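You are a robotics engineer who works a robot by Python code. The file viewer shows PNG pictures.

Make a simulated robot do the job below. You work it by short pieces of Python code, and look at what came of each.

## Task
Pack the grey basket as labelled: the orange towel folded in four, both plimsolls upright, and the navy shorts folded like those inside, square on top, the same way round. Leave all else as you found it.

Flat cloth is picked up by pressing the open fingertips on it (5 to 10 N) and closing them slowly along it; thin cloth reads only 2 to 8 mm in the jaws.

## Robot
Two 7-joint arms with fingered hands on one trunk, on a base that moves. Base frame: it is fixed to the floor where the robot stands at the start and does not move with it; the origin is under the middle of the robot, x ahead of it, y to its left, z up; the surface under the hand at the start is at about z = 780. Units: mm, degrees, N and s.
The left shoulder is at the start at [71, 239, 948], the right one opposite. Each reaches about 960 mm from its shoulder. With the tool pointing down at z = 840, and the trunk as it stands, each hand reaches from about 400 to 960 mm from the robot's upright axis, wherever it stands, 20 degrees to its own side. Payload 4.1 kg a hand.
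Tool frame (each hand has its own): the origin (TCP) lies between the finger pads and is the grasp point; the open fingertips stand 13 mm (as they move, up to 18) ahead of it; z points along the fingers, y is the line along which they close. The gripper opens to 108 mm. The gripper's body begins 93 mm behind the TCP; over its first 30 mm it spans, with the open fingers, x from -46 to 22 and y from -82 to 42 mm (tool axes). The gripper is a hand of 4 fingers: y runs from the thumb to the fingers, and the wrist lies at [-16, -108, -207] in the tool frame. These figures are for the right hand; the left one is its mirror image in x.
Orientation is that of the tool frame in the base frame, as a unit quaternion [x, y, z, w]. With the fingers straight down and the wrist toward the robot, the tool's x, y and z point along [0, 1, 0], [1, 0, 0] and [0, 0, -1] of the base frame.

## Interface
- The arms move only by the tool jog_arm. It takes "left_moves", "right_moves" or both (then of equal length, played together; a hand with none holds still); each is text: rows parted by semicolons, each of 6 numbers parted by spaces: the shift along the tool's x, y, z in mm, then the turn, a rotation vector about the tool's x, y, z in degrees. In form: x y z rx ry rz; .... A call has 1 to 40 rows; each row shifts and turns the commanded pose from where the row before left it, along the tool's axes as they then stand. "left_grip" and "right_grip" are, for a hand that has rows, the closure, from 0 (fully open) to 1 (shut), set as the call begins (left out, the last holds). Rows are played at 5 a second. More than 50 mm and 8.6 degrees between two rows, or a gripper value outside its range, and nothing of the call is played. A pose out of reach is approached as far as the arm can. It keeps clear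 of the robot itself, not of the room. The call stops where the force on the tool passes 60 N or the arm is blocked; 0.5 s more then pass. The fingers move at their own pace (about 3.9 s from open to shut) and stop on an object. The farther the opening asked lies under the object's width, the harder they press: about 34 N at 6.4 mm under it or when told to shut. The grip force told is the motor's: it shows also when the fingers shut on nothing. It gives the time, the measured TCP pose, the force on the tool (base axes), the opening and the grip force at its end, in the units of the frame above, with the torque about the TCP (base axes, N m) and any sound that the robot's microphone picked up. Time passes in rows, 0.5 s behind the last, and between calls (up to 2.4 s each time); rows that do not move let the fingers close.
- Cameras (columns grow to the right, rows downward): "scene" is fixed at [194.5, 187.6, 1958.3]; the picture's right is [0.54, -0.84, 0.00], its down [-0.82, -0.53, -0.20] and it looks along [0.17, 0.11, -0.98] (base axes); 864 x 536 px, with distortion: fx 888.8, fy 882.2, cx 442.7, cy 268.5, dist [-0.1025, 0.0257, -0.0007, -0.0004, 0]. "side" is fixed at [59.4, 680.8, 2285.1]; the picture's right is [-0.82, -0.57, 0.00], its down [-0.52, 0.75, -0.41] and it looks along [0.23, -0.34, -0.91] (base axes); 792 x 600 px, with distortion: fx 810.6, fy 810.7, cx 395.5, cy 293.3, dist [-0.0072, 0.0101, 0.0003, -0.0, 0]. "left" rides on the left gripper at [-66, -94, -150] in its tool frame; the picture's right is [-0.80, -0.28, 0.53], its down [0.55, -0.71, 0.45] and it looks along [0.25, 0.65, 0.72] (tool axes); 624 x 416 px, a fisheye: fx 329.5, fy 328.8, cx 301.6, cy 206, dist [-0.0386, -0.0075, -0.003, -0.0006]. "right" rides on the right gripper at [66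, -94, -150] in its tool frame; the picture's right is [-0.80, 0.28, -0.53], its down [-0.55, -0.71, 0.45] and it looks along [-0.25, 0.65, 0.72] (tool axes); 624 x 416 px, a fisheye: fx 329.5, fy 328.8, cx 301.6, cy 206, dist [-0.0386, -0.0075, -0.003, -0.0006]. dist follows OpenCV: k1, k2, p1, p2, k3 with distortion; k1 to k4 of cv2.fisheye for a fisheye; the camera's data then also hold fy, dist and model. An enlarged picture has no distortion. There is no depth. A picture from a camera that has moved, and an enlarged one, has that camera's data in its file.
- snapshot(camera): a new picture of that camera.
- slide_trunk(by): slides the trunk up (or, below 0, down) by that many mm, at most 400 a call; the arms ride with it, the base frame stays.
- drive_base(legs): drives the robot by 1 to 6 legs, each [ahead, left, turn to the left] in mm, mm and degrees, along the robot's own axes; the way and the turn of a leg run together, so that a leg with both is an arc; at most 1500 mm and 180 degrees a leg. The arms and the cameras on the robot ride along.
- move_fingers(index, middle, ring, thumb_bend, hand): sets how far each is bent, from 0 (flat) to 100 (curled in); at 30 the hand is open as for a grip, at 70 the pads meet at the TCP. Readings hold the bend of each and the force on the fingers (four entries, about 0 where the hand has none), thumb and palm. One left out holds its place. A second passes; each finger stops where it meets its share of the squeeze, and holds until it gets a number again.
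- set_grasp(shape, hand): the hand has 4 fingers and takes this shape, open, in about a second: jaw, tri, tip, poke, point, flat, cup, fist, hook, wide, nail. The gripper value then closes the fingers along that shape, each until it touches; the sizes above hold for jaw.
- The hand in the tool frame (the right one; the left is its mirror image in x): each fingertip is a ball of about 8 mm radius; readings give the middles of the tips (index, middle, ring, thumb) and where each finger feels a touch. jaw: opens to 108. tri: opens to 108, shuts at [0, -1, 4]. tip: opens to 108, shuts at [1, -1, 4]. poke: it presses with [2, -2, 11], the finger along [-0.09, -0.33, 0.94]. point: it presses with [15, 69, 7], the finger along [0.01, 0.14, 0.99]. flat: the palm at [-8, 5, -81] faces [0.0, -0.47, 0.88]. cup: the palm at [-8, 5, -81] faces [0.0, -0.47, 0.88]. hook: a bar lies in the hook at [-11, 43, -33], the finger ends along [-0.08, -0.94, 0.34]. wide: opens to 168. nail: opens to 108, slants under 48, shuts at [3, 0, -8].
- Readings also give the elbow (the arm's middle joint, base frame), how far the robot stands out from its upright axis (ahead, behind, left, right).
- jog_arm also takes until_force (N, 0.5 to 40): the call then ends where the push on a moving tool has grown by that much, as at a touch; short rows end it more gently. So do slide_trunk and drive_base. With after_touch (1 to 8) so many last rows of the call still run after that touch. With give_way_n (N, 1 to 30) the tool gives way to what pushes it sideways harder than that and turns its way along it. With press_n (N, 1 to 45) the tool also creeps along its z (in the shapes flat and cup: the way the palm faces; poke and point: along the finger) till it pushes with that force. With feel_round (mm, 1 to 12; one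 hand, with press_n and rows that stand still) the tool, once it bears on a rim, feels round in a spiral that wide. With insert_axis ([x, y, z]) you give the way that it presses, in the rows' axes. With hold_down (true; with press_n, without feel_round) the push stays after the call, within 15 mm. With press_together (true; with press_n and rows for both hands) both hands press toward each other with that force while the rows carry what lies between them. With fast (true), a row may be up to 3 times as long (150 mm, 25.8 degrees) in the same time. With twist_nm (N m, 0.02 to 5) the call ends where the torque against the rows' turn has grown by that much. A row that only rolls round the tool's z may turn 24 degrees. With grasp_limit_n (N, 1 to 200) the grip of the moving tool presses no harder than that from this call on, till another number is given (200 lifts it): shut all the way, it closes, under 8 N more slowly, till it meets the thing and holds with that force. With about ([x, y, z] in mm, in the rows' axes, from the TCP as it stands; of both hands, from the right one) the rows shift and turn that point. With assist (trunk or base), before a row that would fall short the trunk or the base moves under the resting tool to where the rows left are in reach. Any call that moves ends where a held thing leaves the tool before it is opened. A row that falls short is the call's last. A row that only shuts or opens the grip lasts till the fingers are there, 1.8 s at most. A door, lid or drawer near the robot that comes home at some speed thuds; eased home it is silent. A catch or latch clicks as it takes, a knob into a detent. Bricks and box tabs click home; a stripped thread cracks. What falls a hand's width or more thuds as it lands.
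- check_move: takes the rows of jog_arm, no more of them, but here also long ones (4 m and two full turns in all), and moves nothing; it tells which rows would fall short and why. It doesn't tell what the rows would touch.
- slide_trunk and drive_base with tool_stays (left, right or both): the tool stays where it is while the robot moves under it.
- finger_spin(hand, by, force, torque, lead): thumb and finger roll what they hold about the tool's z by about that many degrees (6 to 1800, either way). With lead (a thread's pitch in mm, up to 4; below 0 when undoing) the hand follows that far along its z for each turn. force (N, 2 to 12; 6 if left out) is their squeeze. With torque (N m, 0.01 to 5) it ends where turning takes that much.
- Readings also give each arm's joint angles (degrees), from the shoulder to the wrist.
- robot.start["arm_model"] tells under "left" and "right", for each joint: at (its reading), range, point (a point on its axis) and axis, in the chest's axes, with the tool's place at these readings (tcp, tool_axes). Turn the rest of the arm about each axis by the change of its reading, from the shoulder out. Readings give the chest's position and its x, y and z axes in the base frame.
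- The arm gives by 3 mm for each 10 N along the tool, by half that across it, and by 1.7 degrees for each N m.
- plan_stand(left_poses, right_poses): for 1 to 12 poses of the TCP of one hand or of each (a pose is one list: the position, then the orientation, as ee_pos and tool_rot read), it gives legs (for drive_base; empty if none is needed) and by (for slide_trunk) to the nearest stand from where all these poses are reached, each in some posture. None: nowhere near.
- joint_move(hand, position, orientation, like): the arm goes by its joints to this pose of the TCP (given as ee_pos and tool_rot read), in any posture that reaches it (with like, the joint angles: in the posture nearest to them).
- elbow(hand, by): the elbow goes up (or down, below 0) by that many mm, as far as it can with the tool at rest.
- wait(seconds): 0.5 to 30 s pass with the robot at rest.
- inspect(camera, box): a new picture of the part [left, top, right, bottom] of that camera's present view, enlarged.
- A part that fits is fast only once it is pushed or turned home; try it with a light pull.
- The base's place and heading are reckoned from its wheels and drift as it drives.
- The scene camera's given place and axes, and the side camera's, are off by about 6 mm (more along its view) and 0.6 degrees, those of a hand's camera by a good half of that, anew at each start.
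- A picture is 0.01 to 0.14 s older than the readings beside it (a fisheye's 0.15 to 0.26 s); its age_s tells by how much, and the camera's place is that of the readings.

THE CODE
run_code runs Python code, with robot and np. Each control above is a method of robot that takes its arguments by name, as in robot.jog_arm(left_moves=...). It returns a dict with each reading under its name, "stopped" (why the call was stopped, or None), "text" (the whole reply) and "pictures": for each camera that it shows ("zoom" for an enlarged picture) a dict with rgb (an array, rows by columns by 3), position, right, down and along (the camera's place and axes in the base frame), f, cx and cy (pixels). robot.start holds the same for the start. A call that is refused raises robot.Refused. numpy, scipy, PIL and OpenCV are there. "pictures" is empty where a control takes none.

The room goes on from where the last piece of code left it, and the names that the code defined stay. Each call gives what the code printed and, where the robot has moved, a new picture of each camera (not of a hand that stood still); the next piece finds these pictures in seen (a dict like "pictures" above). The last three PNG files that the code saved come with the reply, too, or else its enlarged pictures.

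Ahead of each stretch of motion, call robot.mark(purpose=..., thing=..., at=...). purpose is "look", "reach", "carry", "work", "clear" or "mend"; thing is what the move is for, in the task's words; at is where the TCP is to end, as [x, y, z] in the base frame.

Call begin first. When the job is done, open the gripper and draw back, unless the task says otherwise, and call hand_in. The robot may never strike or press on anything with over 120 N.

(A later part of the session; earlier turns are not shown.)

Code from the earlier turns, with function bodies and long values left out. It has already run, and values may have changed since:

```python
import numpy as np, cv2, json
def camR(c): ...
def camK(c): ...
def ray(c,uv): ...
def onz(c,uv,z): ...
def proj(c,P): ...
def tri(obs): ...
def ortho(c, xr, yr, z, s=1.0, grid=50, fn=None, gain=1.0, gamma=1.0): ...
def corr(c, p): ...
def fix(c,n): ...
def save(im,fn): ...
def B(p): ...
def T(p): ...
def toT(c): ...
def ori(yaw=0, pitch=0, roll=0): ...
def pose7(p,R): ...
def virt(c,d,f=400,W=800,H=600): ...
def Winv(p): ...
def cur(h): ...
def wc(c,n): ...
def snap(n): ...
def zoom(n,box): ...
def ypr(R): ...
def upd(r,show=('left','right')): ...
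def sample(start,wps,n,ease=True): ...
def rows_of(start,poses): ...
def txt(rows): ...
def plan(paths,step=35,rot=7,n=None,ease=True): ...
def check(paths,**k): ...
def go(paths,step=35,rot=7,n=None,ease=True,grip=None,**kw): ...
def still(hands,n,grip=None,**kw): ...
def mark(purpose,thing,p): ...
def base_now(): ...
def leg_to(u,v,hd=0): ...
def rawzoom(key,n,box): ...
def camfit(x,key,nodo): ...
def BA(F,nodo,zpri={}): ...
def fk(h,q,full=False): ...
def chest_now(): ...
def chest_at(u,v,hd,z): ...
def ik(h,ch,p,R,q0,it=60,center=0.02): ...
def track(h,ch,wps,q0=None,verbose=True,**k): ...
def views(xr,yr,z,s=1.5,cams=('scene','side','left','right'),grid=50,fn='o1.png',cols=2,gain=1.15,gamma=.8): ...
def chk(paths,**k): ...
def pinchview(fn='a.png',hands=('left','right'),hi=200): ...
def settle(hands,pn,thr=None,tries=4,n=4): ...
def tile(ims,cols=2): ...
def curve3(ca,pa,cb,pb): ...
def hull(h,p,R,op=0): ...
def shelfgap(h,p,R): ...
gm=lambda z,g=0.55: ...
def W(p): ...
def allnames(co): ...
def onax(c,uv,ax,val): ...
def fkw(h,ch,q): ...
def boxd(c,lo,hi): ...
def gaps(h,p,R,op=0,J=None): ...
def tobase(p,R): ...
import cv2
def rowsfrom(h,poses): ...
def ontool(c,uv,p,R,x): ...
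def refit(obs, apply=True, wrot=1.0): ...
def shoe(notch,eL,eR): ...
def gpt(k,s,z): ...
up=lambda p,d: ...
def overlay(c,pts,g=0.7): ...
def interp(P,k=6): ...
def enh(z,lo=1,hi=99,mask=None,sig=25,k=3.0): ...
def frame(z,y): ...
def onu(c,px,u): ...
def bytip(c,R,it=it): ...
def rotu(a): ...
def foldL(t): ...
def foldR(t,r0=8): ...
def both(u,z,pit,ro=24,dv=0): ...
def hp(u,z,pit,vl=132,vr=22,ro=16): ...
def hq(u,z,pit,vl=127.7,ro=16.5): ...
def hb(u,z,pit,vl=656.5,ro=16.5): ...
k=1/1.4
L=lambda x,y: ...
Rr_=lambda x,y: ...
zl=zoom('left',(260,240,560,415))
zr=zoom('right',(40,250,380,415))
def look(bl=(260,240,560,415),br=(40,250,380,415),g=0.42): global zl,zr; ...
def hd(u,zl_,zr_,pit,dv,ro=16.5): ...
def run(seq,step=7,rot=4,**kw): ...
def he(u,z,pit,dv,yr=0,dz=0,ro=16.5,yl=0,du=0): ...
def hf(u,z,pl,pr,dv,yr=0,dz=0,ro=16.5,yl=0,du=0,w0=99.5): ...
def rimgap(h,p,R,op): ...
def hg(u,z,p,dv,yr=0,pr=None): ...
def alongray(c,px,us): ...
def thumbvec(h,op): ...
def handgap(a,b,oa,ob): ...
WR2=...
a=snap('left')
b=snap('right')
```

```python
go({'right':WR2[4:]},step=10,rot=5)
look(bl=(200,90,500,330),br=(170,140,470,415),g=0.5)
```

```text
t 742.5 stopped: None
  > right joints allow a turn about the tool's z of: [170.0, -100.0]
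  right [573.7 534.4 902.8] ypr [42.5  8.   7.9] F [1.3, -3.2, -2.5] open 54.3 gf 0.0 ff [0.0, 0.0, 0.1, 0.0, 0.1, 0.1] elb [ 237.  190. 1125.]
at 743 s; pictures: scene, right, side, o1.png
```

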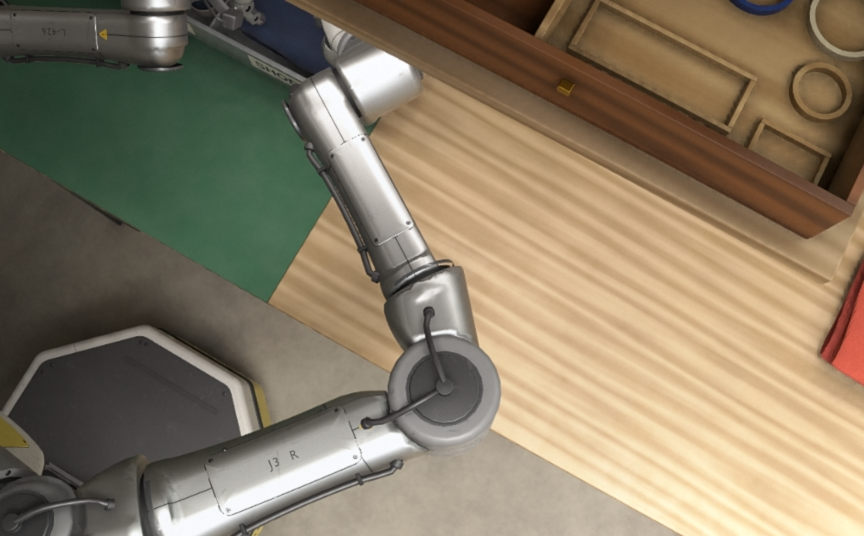

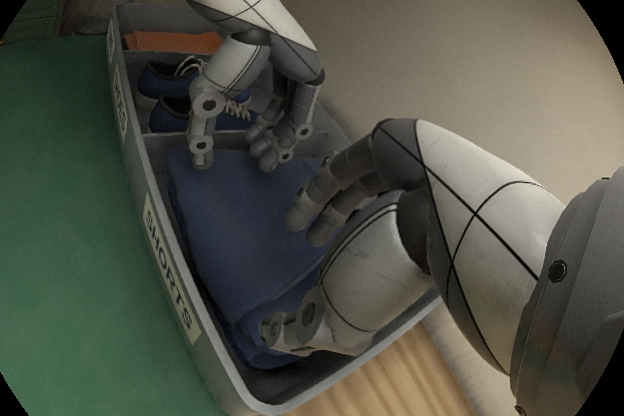

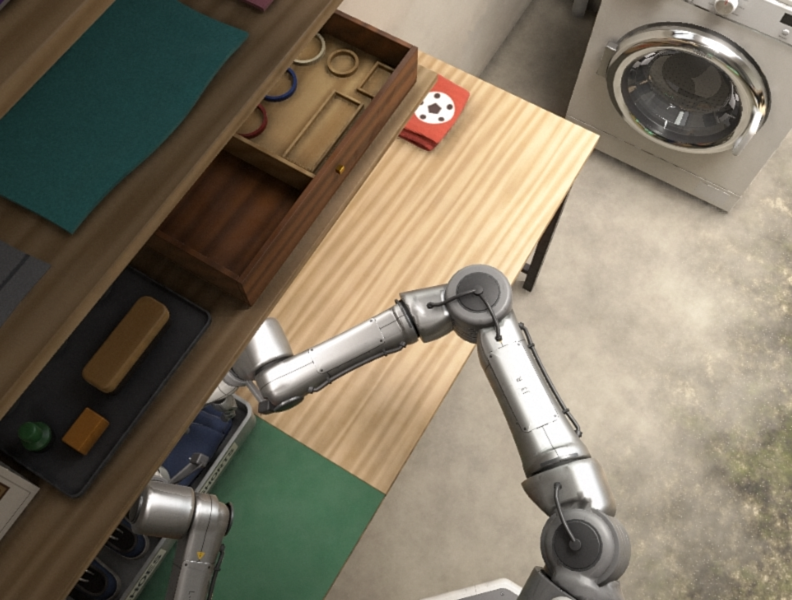

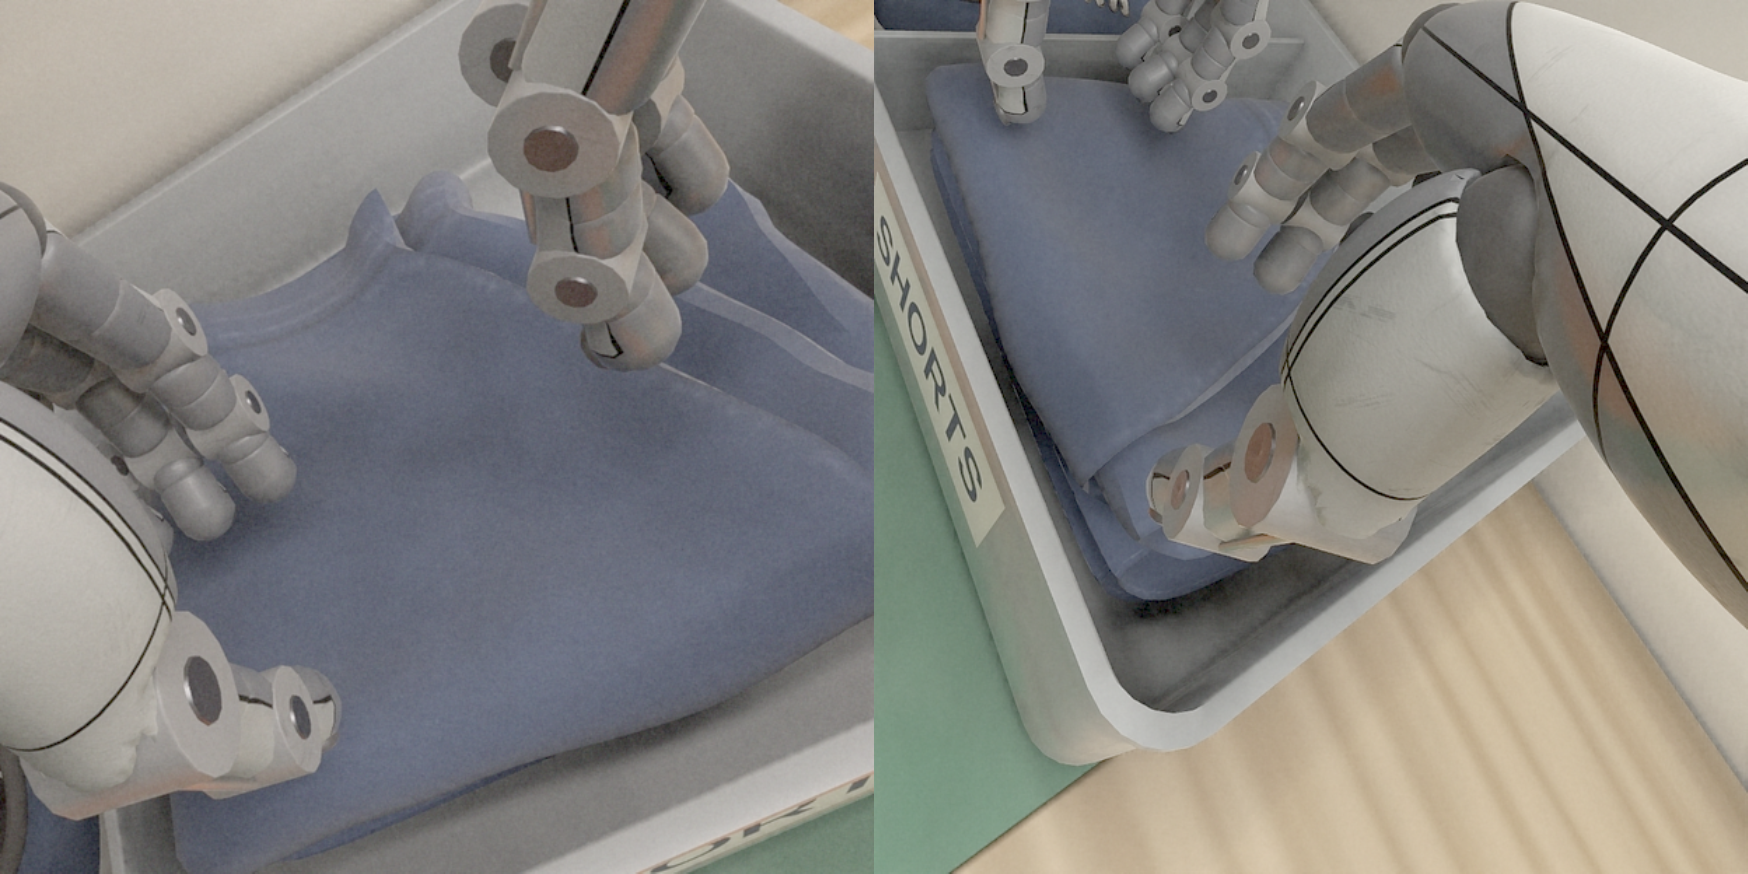

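```python
o=views((510,800),(450,740),825,s=2.6,grid=50,gain=1.2,gamma=.55)
z1=zoom('left',(290,100,530,300)); save(cv2.resize(gm(z1,0.45),None,fx=2,fy=2),'o2.png')
```

```text
at 743 s; pictures: o1.png, o2.png
```

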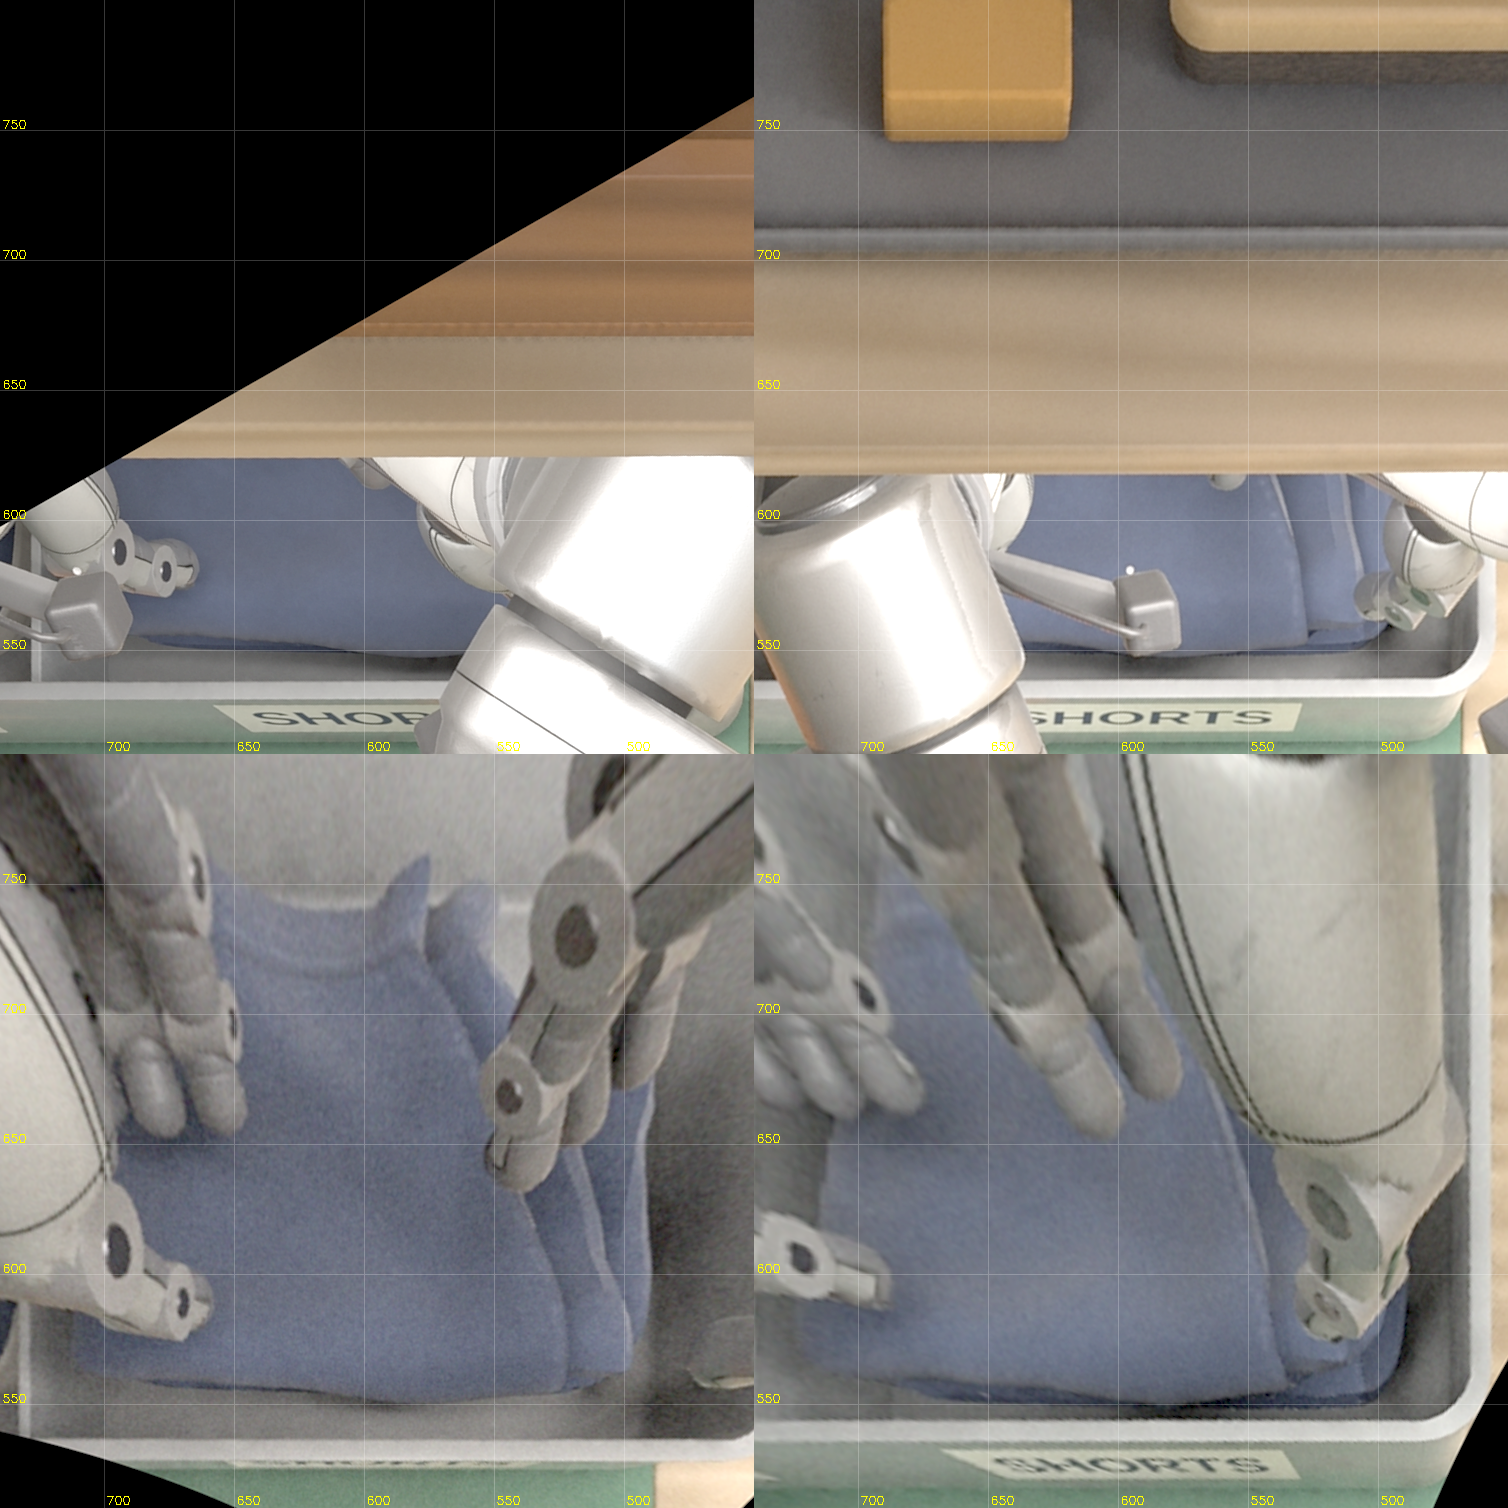

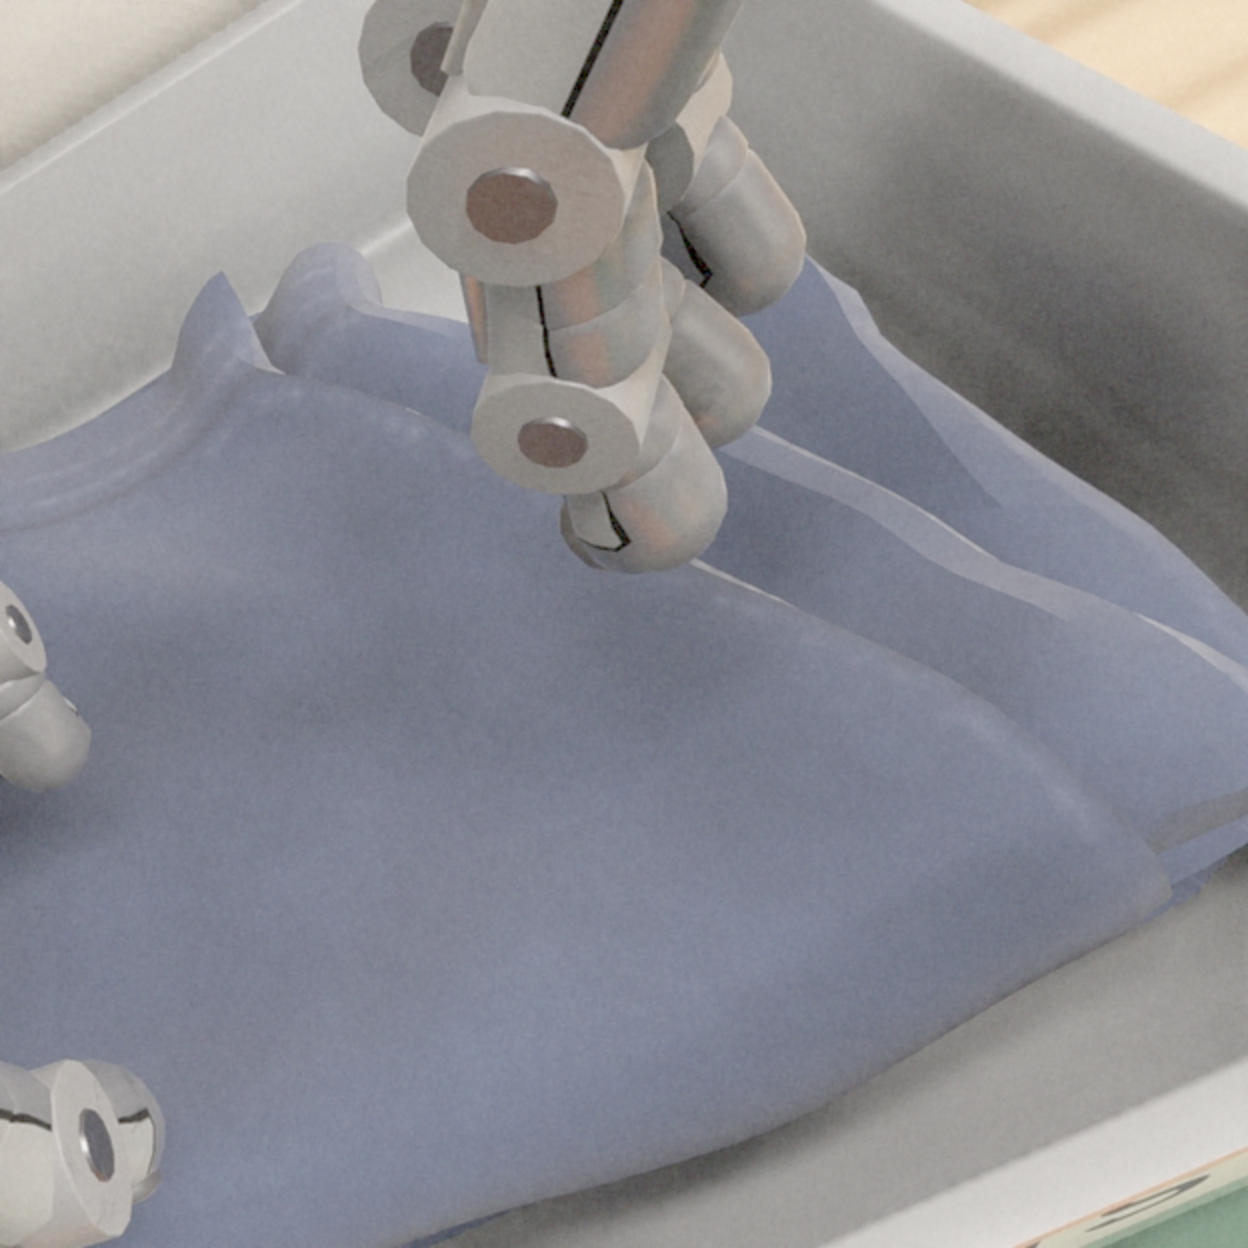

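```python
cl0=snap('left'); cr0=snap('right')
def camat(h,c0,pose):
    p0,R0_=cur(h); p,R=pose; D=R@R0_.T
    c=dict(c0); c['position']=p+D@(np.array(c0['position'])-p0)
    for k_ in('right','down','along'): c[k_]=D@np.array(c0[k_])
    return c
PK=[(557,700,820),(750,695,820),(750,560,820),(700,490,815),(557,490,820)]
ims=[]
cands={'left':[(np.array((600,750,935.)),ori(-20,0,-7)),(np.array((640,740,950.)),ori(-10,0,-7)),(np.array((640,740,950.)),ori(-40,0,-7))],
       'right':[(np.array((590,430,930.)),ori(42,8,8)),(np.array((640,440,930.)),ori(20,8,8)),(np.array((660,440,920.)),ori(42,8,8))]}
for h,c0 in(('left',cl0),('right',cr0)):
    for ps in cands[h]:
        im=gm(c0,.6).copy(); c=camat(h,c0,ps)
        cv2.polylines(im,[proj(c,PK).astype(np.int32)],True,(255,0,0),1); ims.append(im)
        print(h,ps[0],c['position'].round(0),shelfgap(h,*ps),rimgap(h,*ps,54))
save(tile(ims,3),'o1.png')
```

```text
left [600. 750. 935.] [ 497.  738. 1088.] (102, 10) {'front': (73, 2), 'right': (262, 0), 'div': (79, 0), 'far': (115, 4)}
left [640. 740. 950.] [ 541.  711. 1103.] (87, 10) {'front': (107, 2), 'right': (262, 0), 'div': (94, 0), 'far': (80, 4)}
left [640. 740. 950.] [ 539.  764. 1103.] (87, 10) {'front': (112, 2), 'right': (249, 0), 'div': (94, 0), 'far': (70, 4)}
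right [590. 430. 930.] [ 475.  385. 1076.] (125, 10) {'front': (77, 2), 'right': (65, 0), 'div': (259, 0), 'far': (124, 4)}
right [640. 440. 930.] [ 517.  441. 1076.] (125, 10) {'front': (94, 2), 'right': (61, 2), 'div': (259, 0), 'far': (80, 4)}
right [660. 440. 920.] [ 545.  395. 1066.] (135, 10) {'front': (114, 2), 'right': (55, 0), 'div': (247, 0), 'far': (54, 4)}
at 743 s; pictures: o1.png
```

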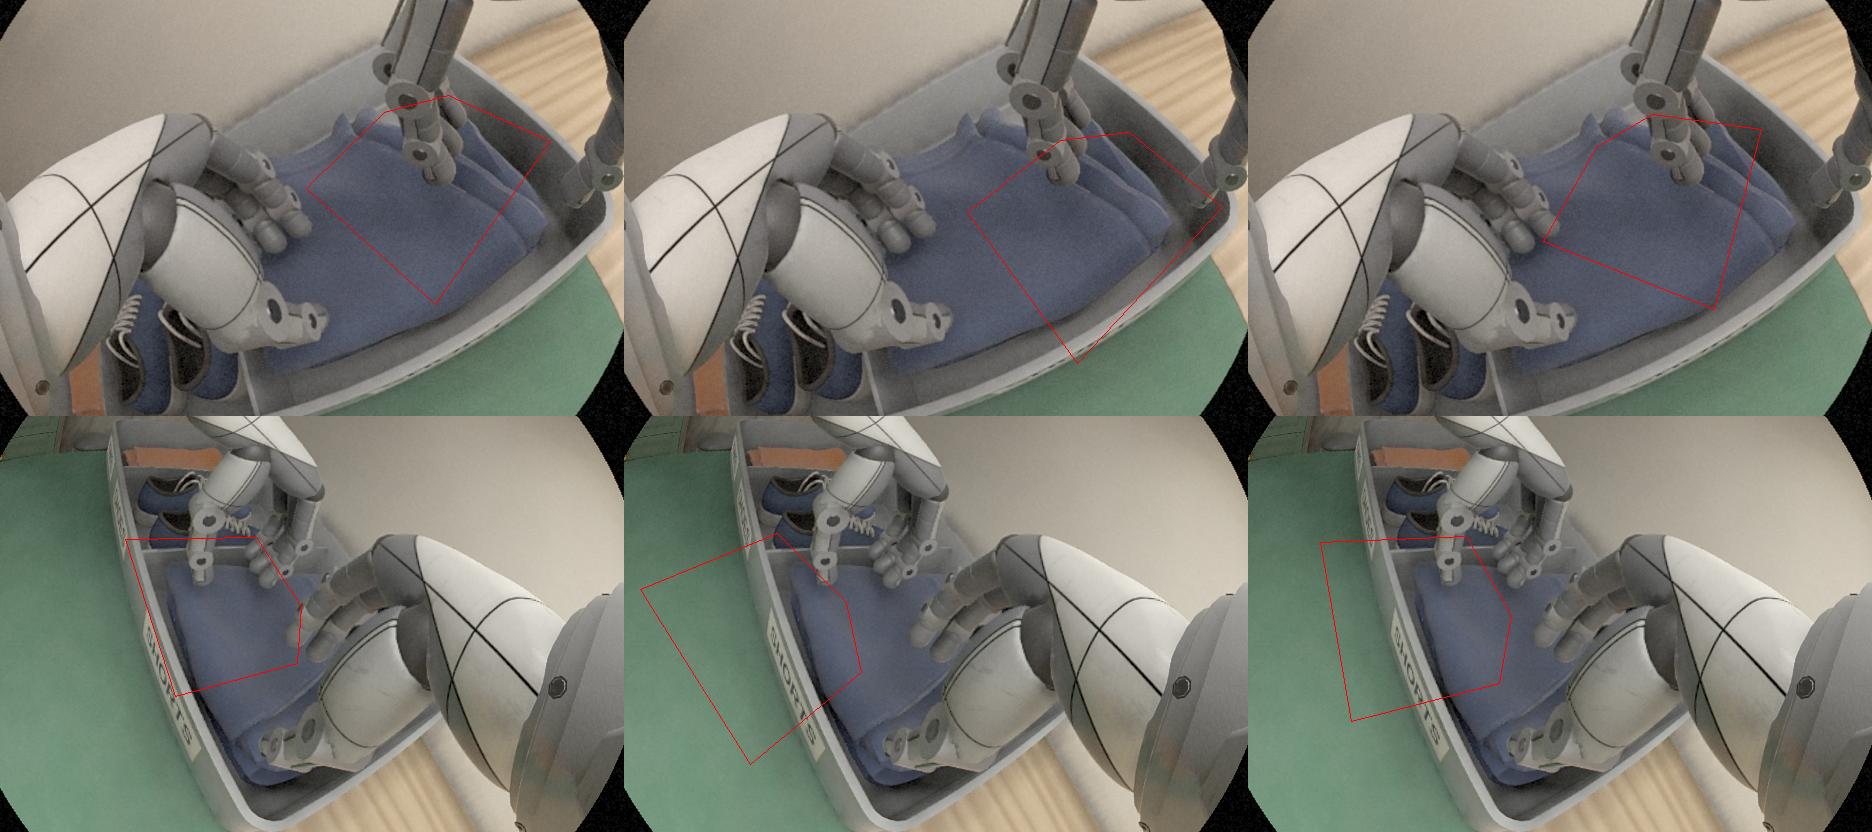

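```python
PL=(np.array((625,715,915.)),ori(-10,0,-7)); PR=(np.array((645,435,915.)),ori(42,8,8))
mark('look','navy shorts',PR[0])
r=run([(PL,PR)],step=22,rot=5)
look(bl=(290,110,560,370),br=(70,110,330,370),g=0.45)
```

```text
7 ['every row is in reach']
t 744.3 stopped: None
  > left joints allow a turn about the tool's z of: [90.0, -100.0]
  > right joints allow a turn about the tool's z of: [150.0, -40.0]
  left [624.8 715.4 915.8] ypr [-9.9  0.1 -7.1] F [0.8, 1.8, 0.9] open 41.2 gf 0.0 ff [0.1, 0.0, 0.1, 0.0, 0.1, 0.1] elb [ 295. 1018. 1030.]
  right [644.4 434.4 915.9] ypr [42.1  8.   8.2] F [0.4, -2.9, -2.7] open 54.3 gf 0.1 ff [0.0, 0.0, 0.0, 0.1, 0.1, 0.1] elb [ 244.  199. 1127.]
at 744 s; pictures: scene, right, left, side, o1.png
```

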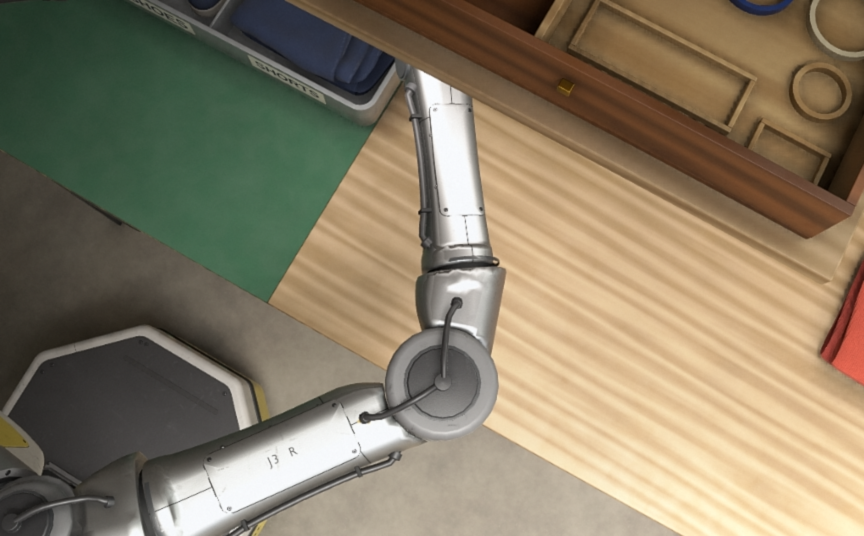

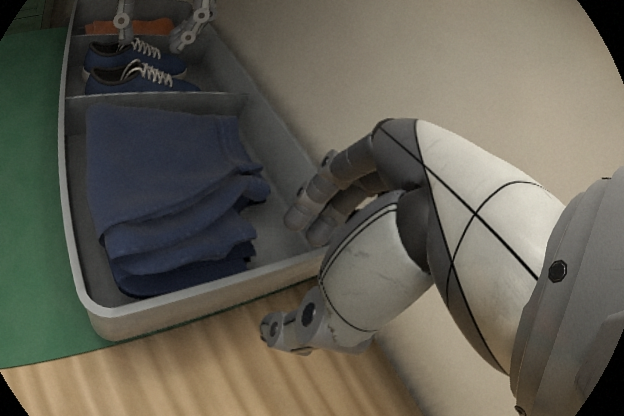

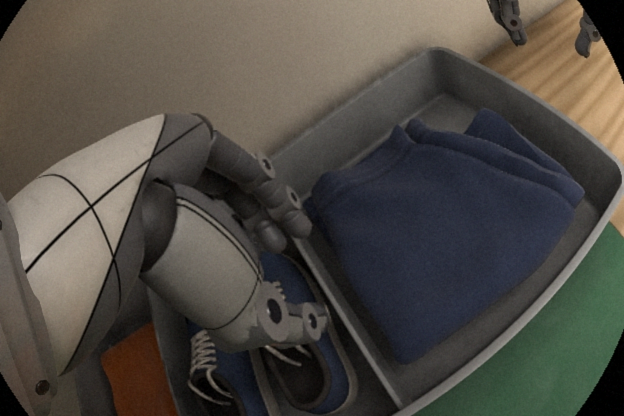

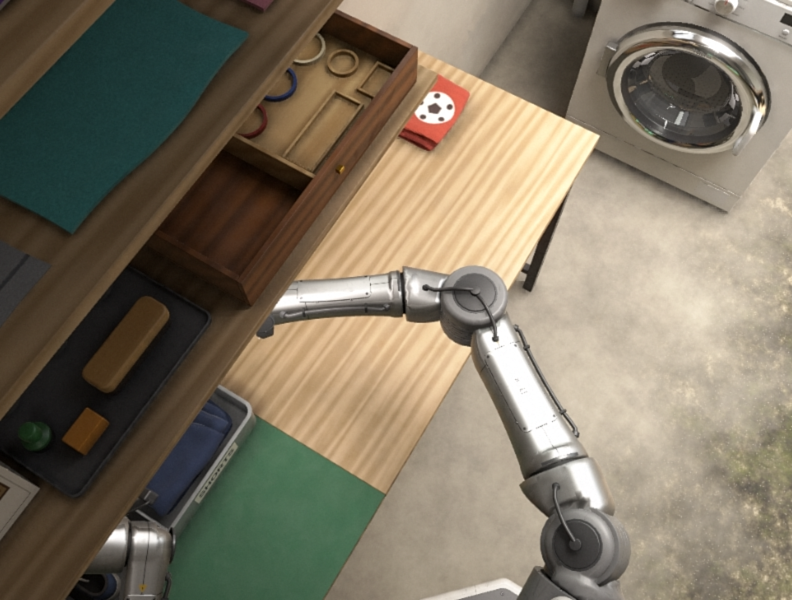

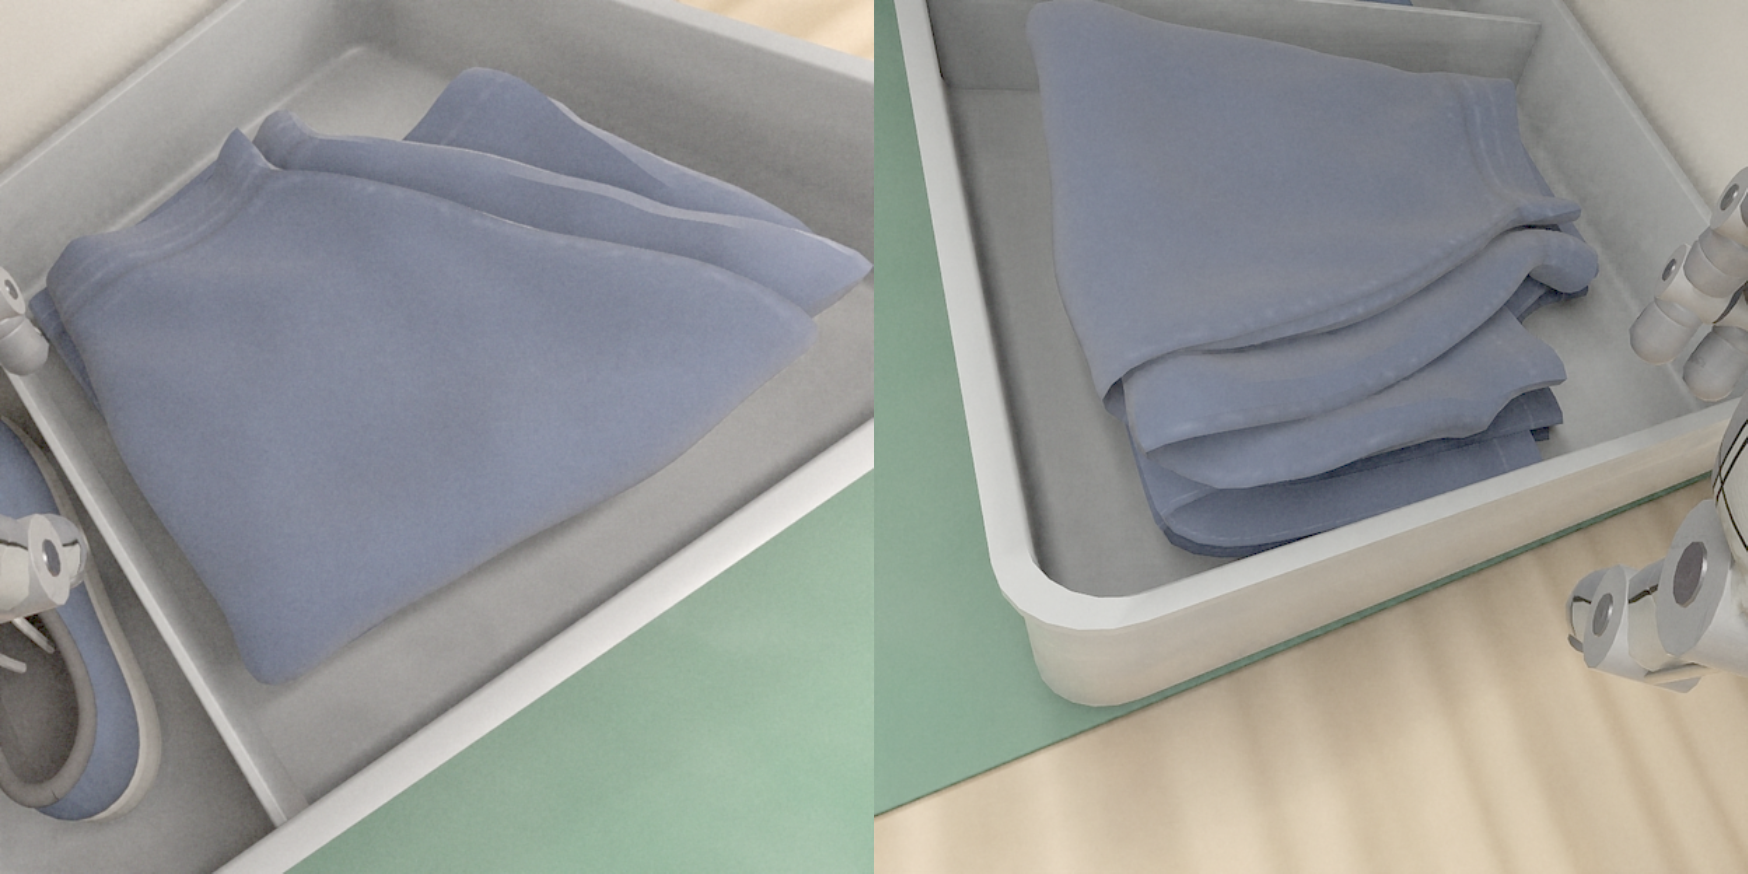

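```python
o=views((510,800),(450,740),825,s=2.6,grid=50,gain=1.2,gamma=.55)
z1=zoom('right',(160,140,290,290)); z2=zoom('left',(380,90,520,200))
save(tile([cv2.resize(gm(z1,0.42),None,fx=1.5,fy=1.5),cv2.resize(gm(z2,0.42),None,fx=1.5,fy=1.5)]),'o2.png')
print(z1['rgb'].shape,k)
```

```text
(624, 624, 3) 0.7142857142857143
at 744 s; pictures: o1.png, o2.png
```

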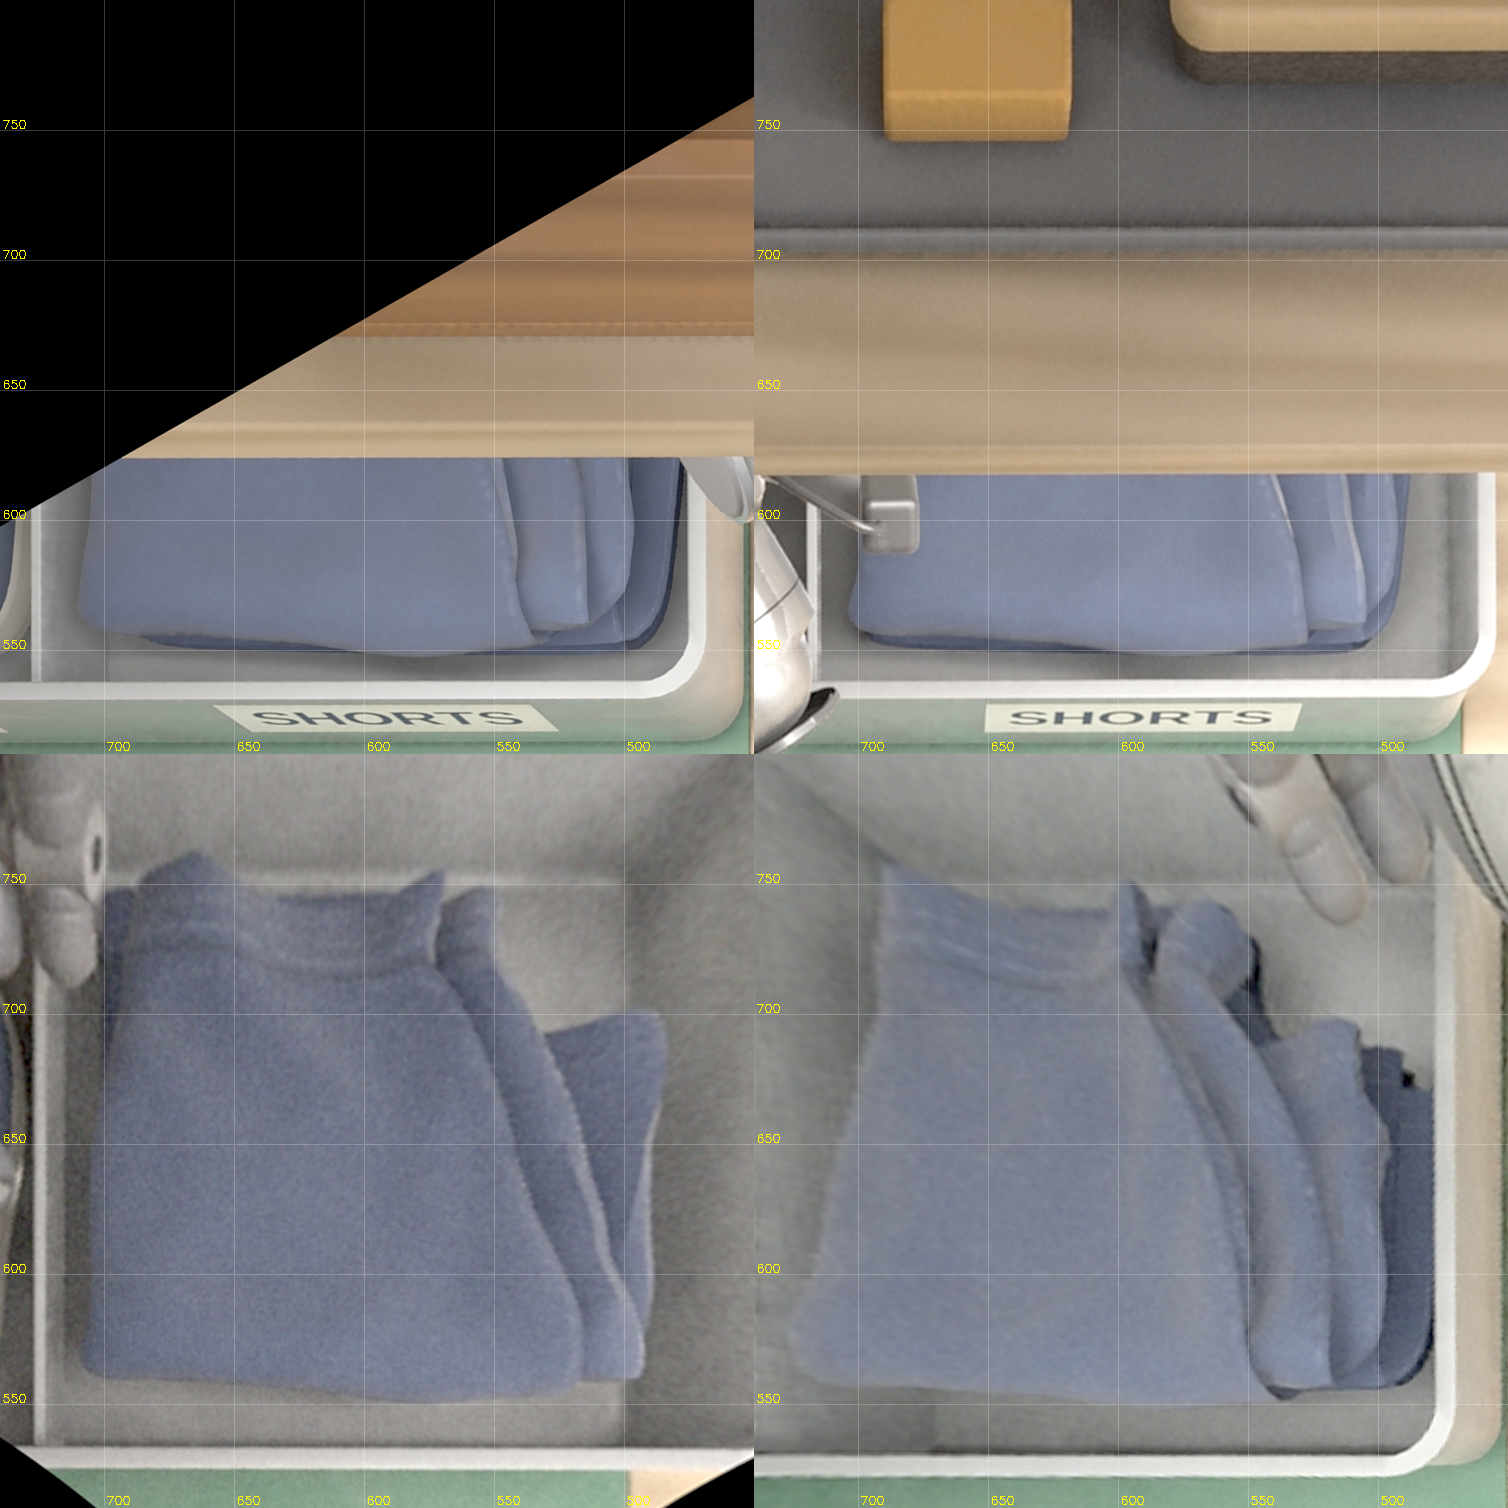

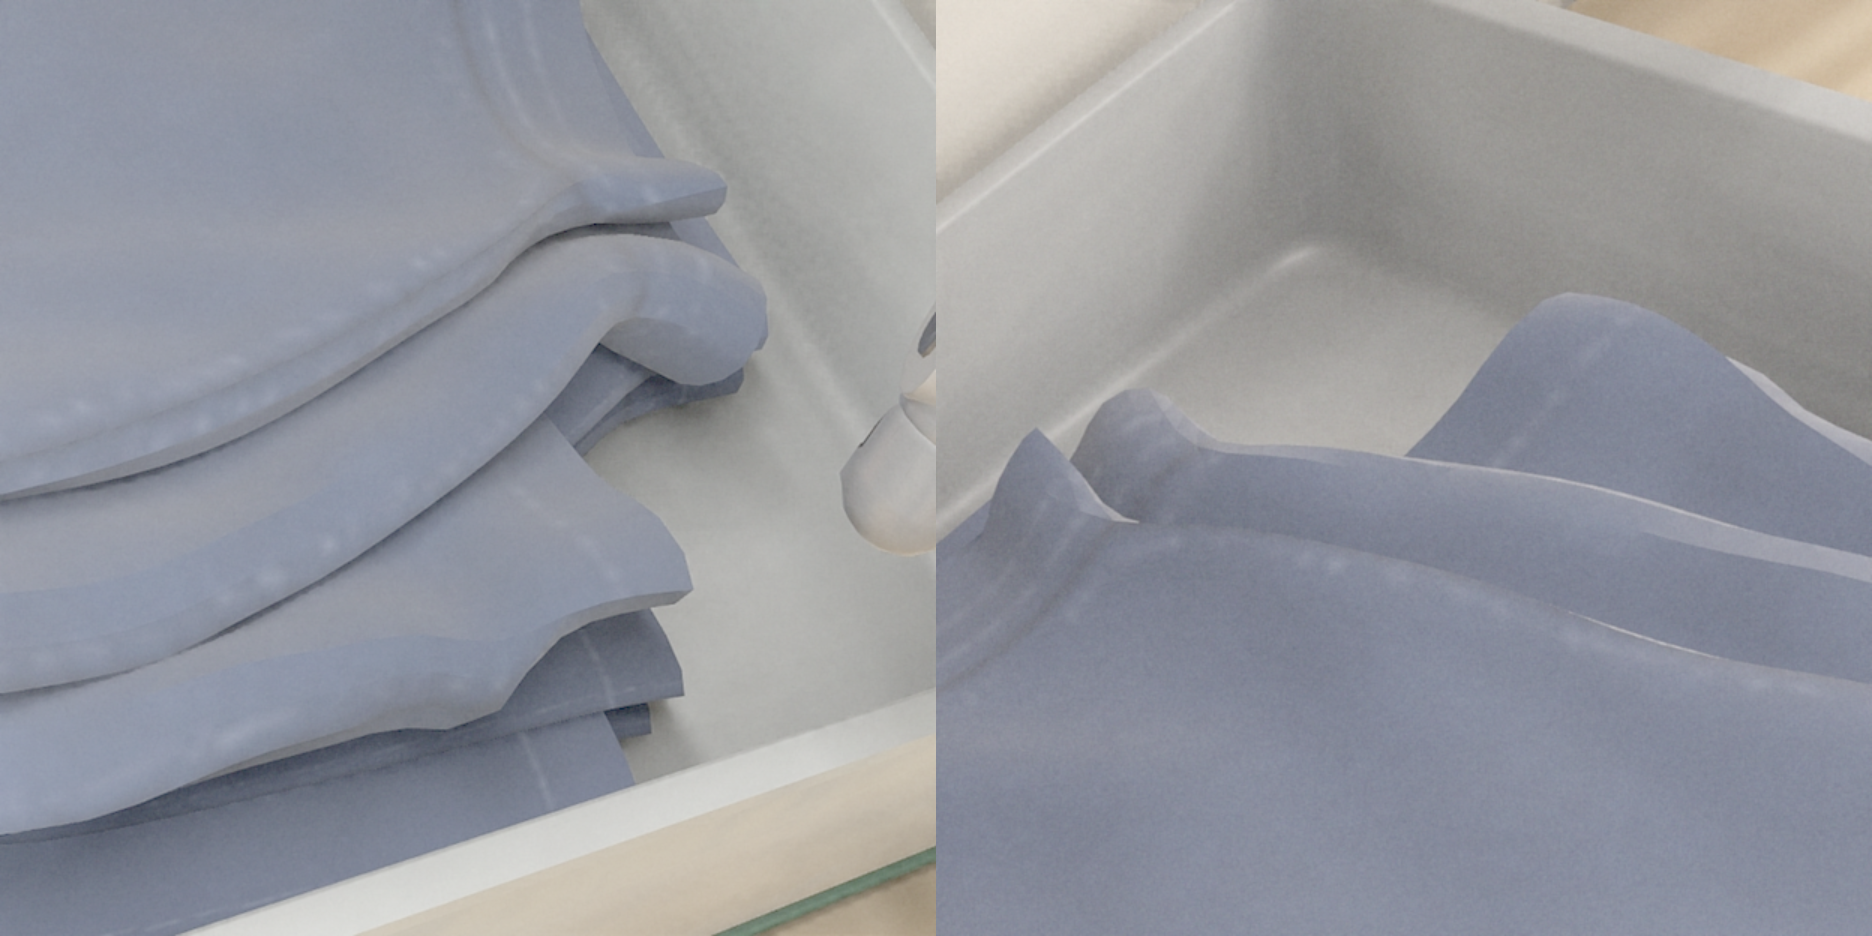

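```python
F_={'waist top R':((237,129),(1578,208)),'waist inner R':((290,115),(1598,262)),'hem corner':((475,68),(1563,378)),'inner crease R':((871,266),(1147,450)),
    'outer crease R':((815,325),(1112,385)),'crease L':((265,675),(1034,18)),'waist L':((60,255),(1512,82))}
for n_,(a,b) in F_.items(): print(n_,tri([(zl,L(*a)),(zr,Rr_(*b))]))
print(zl['position'],zr['position'])
```

```text
waist top R (array([733.8, 578.5, 844.2]), [1.2, 1.2])
waist inner R (array([733.1, 553.7, 834.4]), [1.0, 1.0])
hem corner (array([686.4, 500.5, 839.9]), [1.2, 1.2])
inner crease R (array([557.2, 508.2, 842. ]), [0.5, 0.5])
outer crease R (array([553.6, 530.4, 841.6]), [0.6, 0.6])
crease L (array([561.8, 704.9, 829.9]), [1.7, 1.7])
waist L (array([747.8, 673.5, 835.2]), [0.2, 0.2])
[ 525.6  685.7 1069. ] [ 529.5  388.8 1062.1]
at 744 s; pictures: none, as the robot has not moved
```

```python
cr0=snap('right')
ims=[]
HK=[(645,522,815),(690,552,815),(662,563,812)]
for ps in [(np.array((690,480,900.)),ori(80,35,0)),(np.array((700,490,892.)),ori(80,40,0)),(np.array((700,470,895.)),ori(85,45,0)),(np.array((700,470,895.)),ori(75,45,-10)),(np.array((700,470,895.)),ori(85,30,15)),(np.array((690,460,895.)),ori(85,35,25))]:
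    c=camat('right',cr0,ps); im=gm(cr0,.6).copy()
    cv2.polylines(im,[proj(c,PK).astype(np.int32)],True,(255,0,0),1); cv2.polylines(im,[proj(c,HK).astype(np.int32)],True,(255,255,0),1)
    cv2.polylines(im,[proj(c,[(u_,465,858) for u_ in range(540,790,20)]).astype(np.int32)],False,(0,255,0),1); ims.append(im)
    print(ps[0],c['position'].round(0),rimgap('right',*ps,54)); chk({'right':[ps]},step=30,rot=7)
save(tile(ims,3),'o1.png')
```

```text
[690. 480. 900.] [597. 329. 971.] {'front': (148, 2), 'right': (10, 2), 'div': (206, 0), 'far': (46, 4)}
8 rows: ['right hand would fall short: row 7, 8 (row 7: the arm is stretched; short by 8.0 mm and 5.0 degrees; no clear posture reaches the last pose from here; it does with the base 100.0 mm ahead and 0.0 to the left; it does with the tool turned by [-4.0, -24.0, -17.0] degrees about the base axes; with assist the robot looks for a place from which the rows are in reach)']
[700. 490. 892.] [606. 333. 949.] {'front': (142, 11), 'right': (-1, 2), 'div': (196, 0), 'far': (37, 4)}
9 rows: ['right hand would fall short: row 7, 8, 9 (row 7: the arm is stretched; short by 7.0 mm and 4.0 degrees; no clear posture reaches the last pose from here; it does with the base 100.0 mm ahead and 0.0 to the left; it does with the tool turned by [-3.0, -23.0, -19.0] degrees about the base axes; with assist the robot looks for a place from which the rows are in reach)']
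[700. 470. 895.] [619. 301. 937.] {'front': (160, 2), 'right': (7, 2), 'div': (219, 0), 'far': (32, 10)}
10 rows: ['right hand would fall short: row 7, 8, 9, 10 (row 7: the arm is stretched; short by 8.0 mm and 6.0 degrees; no clear posture reaches the last pose from here; it does with the base 200.0 mm ahead and 0.0 to the left; with assist the robot looks for a place from which the rows are in reach)']
[700. 470. 895.] [569. 334. 927.] {'front': (117, 11), 'right': (6, 2), 'div': (217, 0), 'far': (48, 4)}
9 rows: ['every row is in reach']
[700. 470. 895.] [662. 309. 991.] {'front': (160, 2), 'right': (16, 2), 'div': (212, 1), 'far': (-23, 10)}
10 rows: ['right hand would fall short: row 6, 7, 8, 9, 10 (row 6: the arm is stretched; short by 8.0 mm and 6.0 degrees; no clear posture reaches the last pose from here; it does with the base 200.0 mm ahead and 0.0 to the left; with assist the robot looks for a place from which the rows are in reach)']
[690. 460. 895.] [680. 287. 977.] {'front': (150, 2), 'right': (21, 2), 'div': (220, 1), 'far': (-45, 10)}
11 rows: ['right hand would fall short: row 6, 7, 8, 9, 10, 11 (row 6: the arm is stretched; short by 6.0 mm and 7.0 degrees; no clear posture reaches the last pose from here; it does with the base 200.0 mm ahead and 0.0 to the left; with assist the robot looks for a place from which the rows are in reach)']
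at 744 s; pictures: scene, side, o1.png
```

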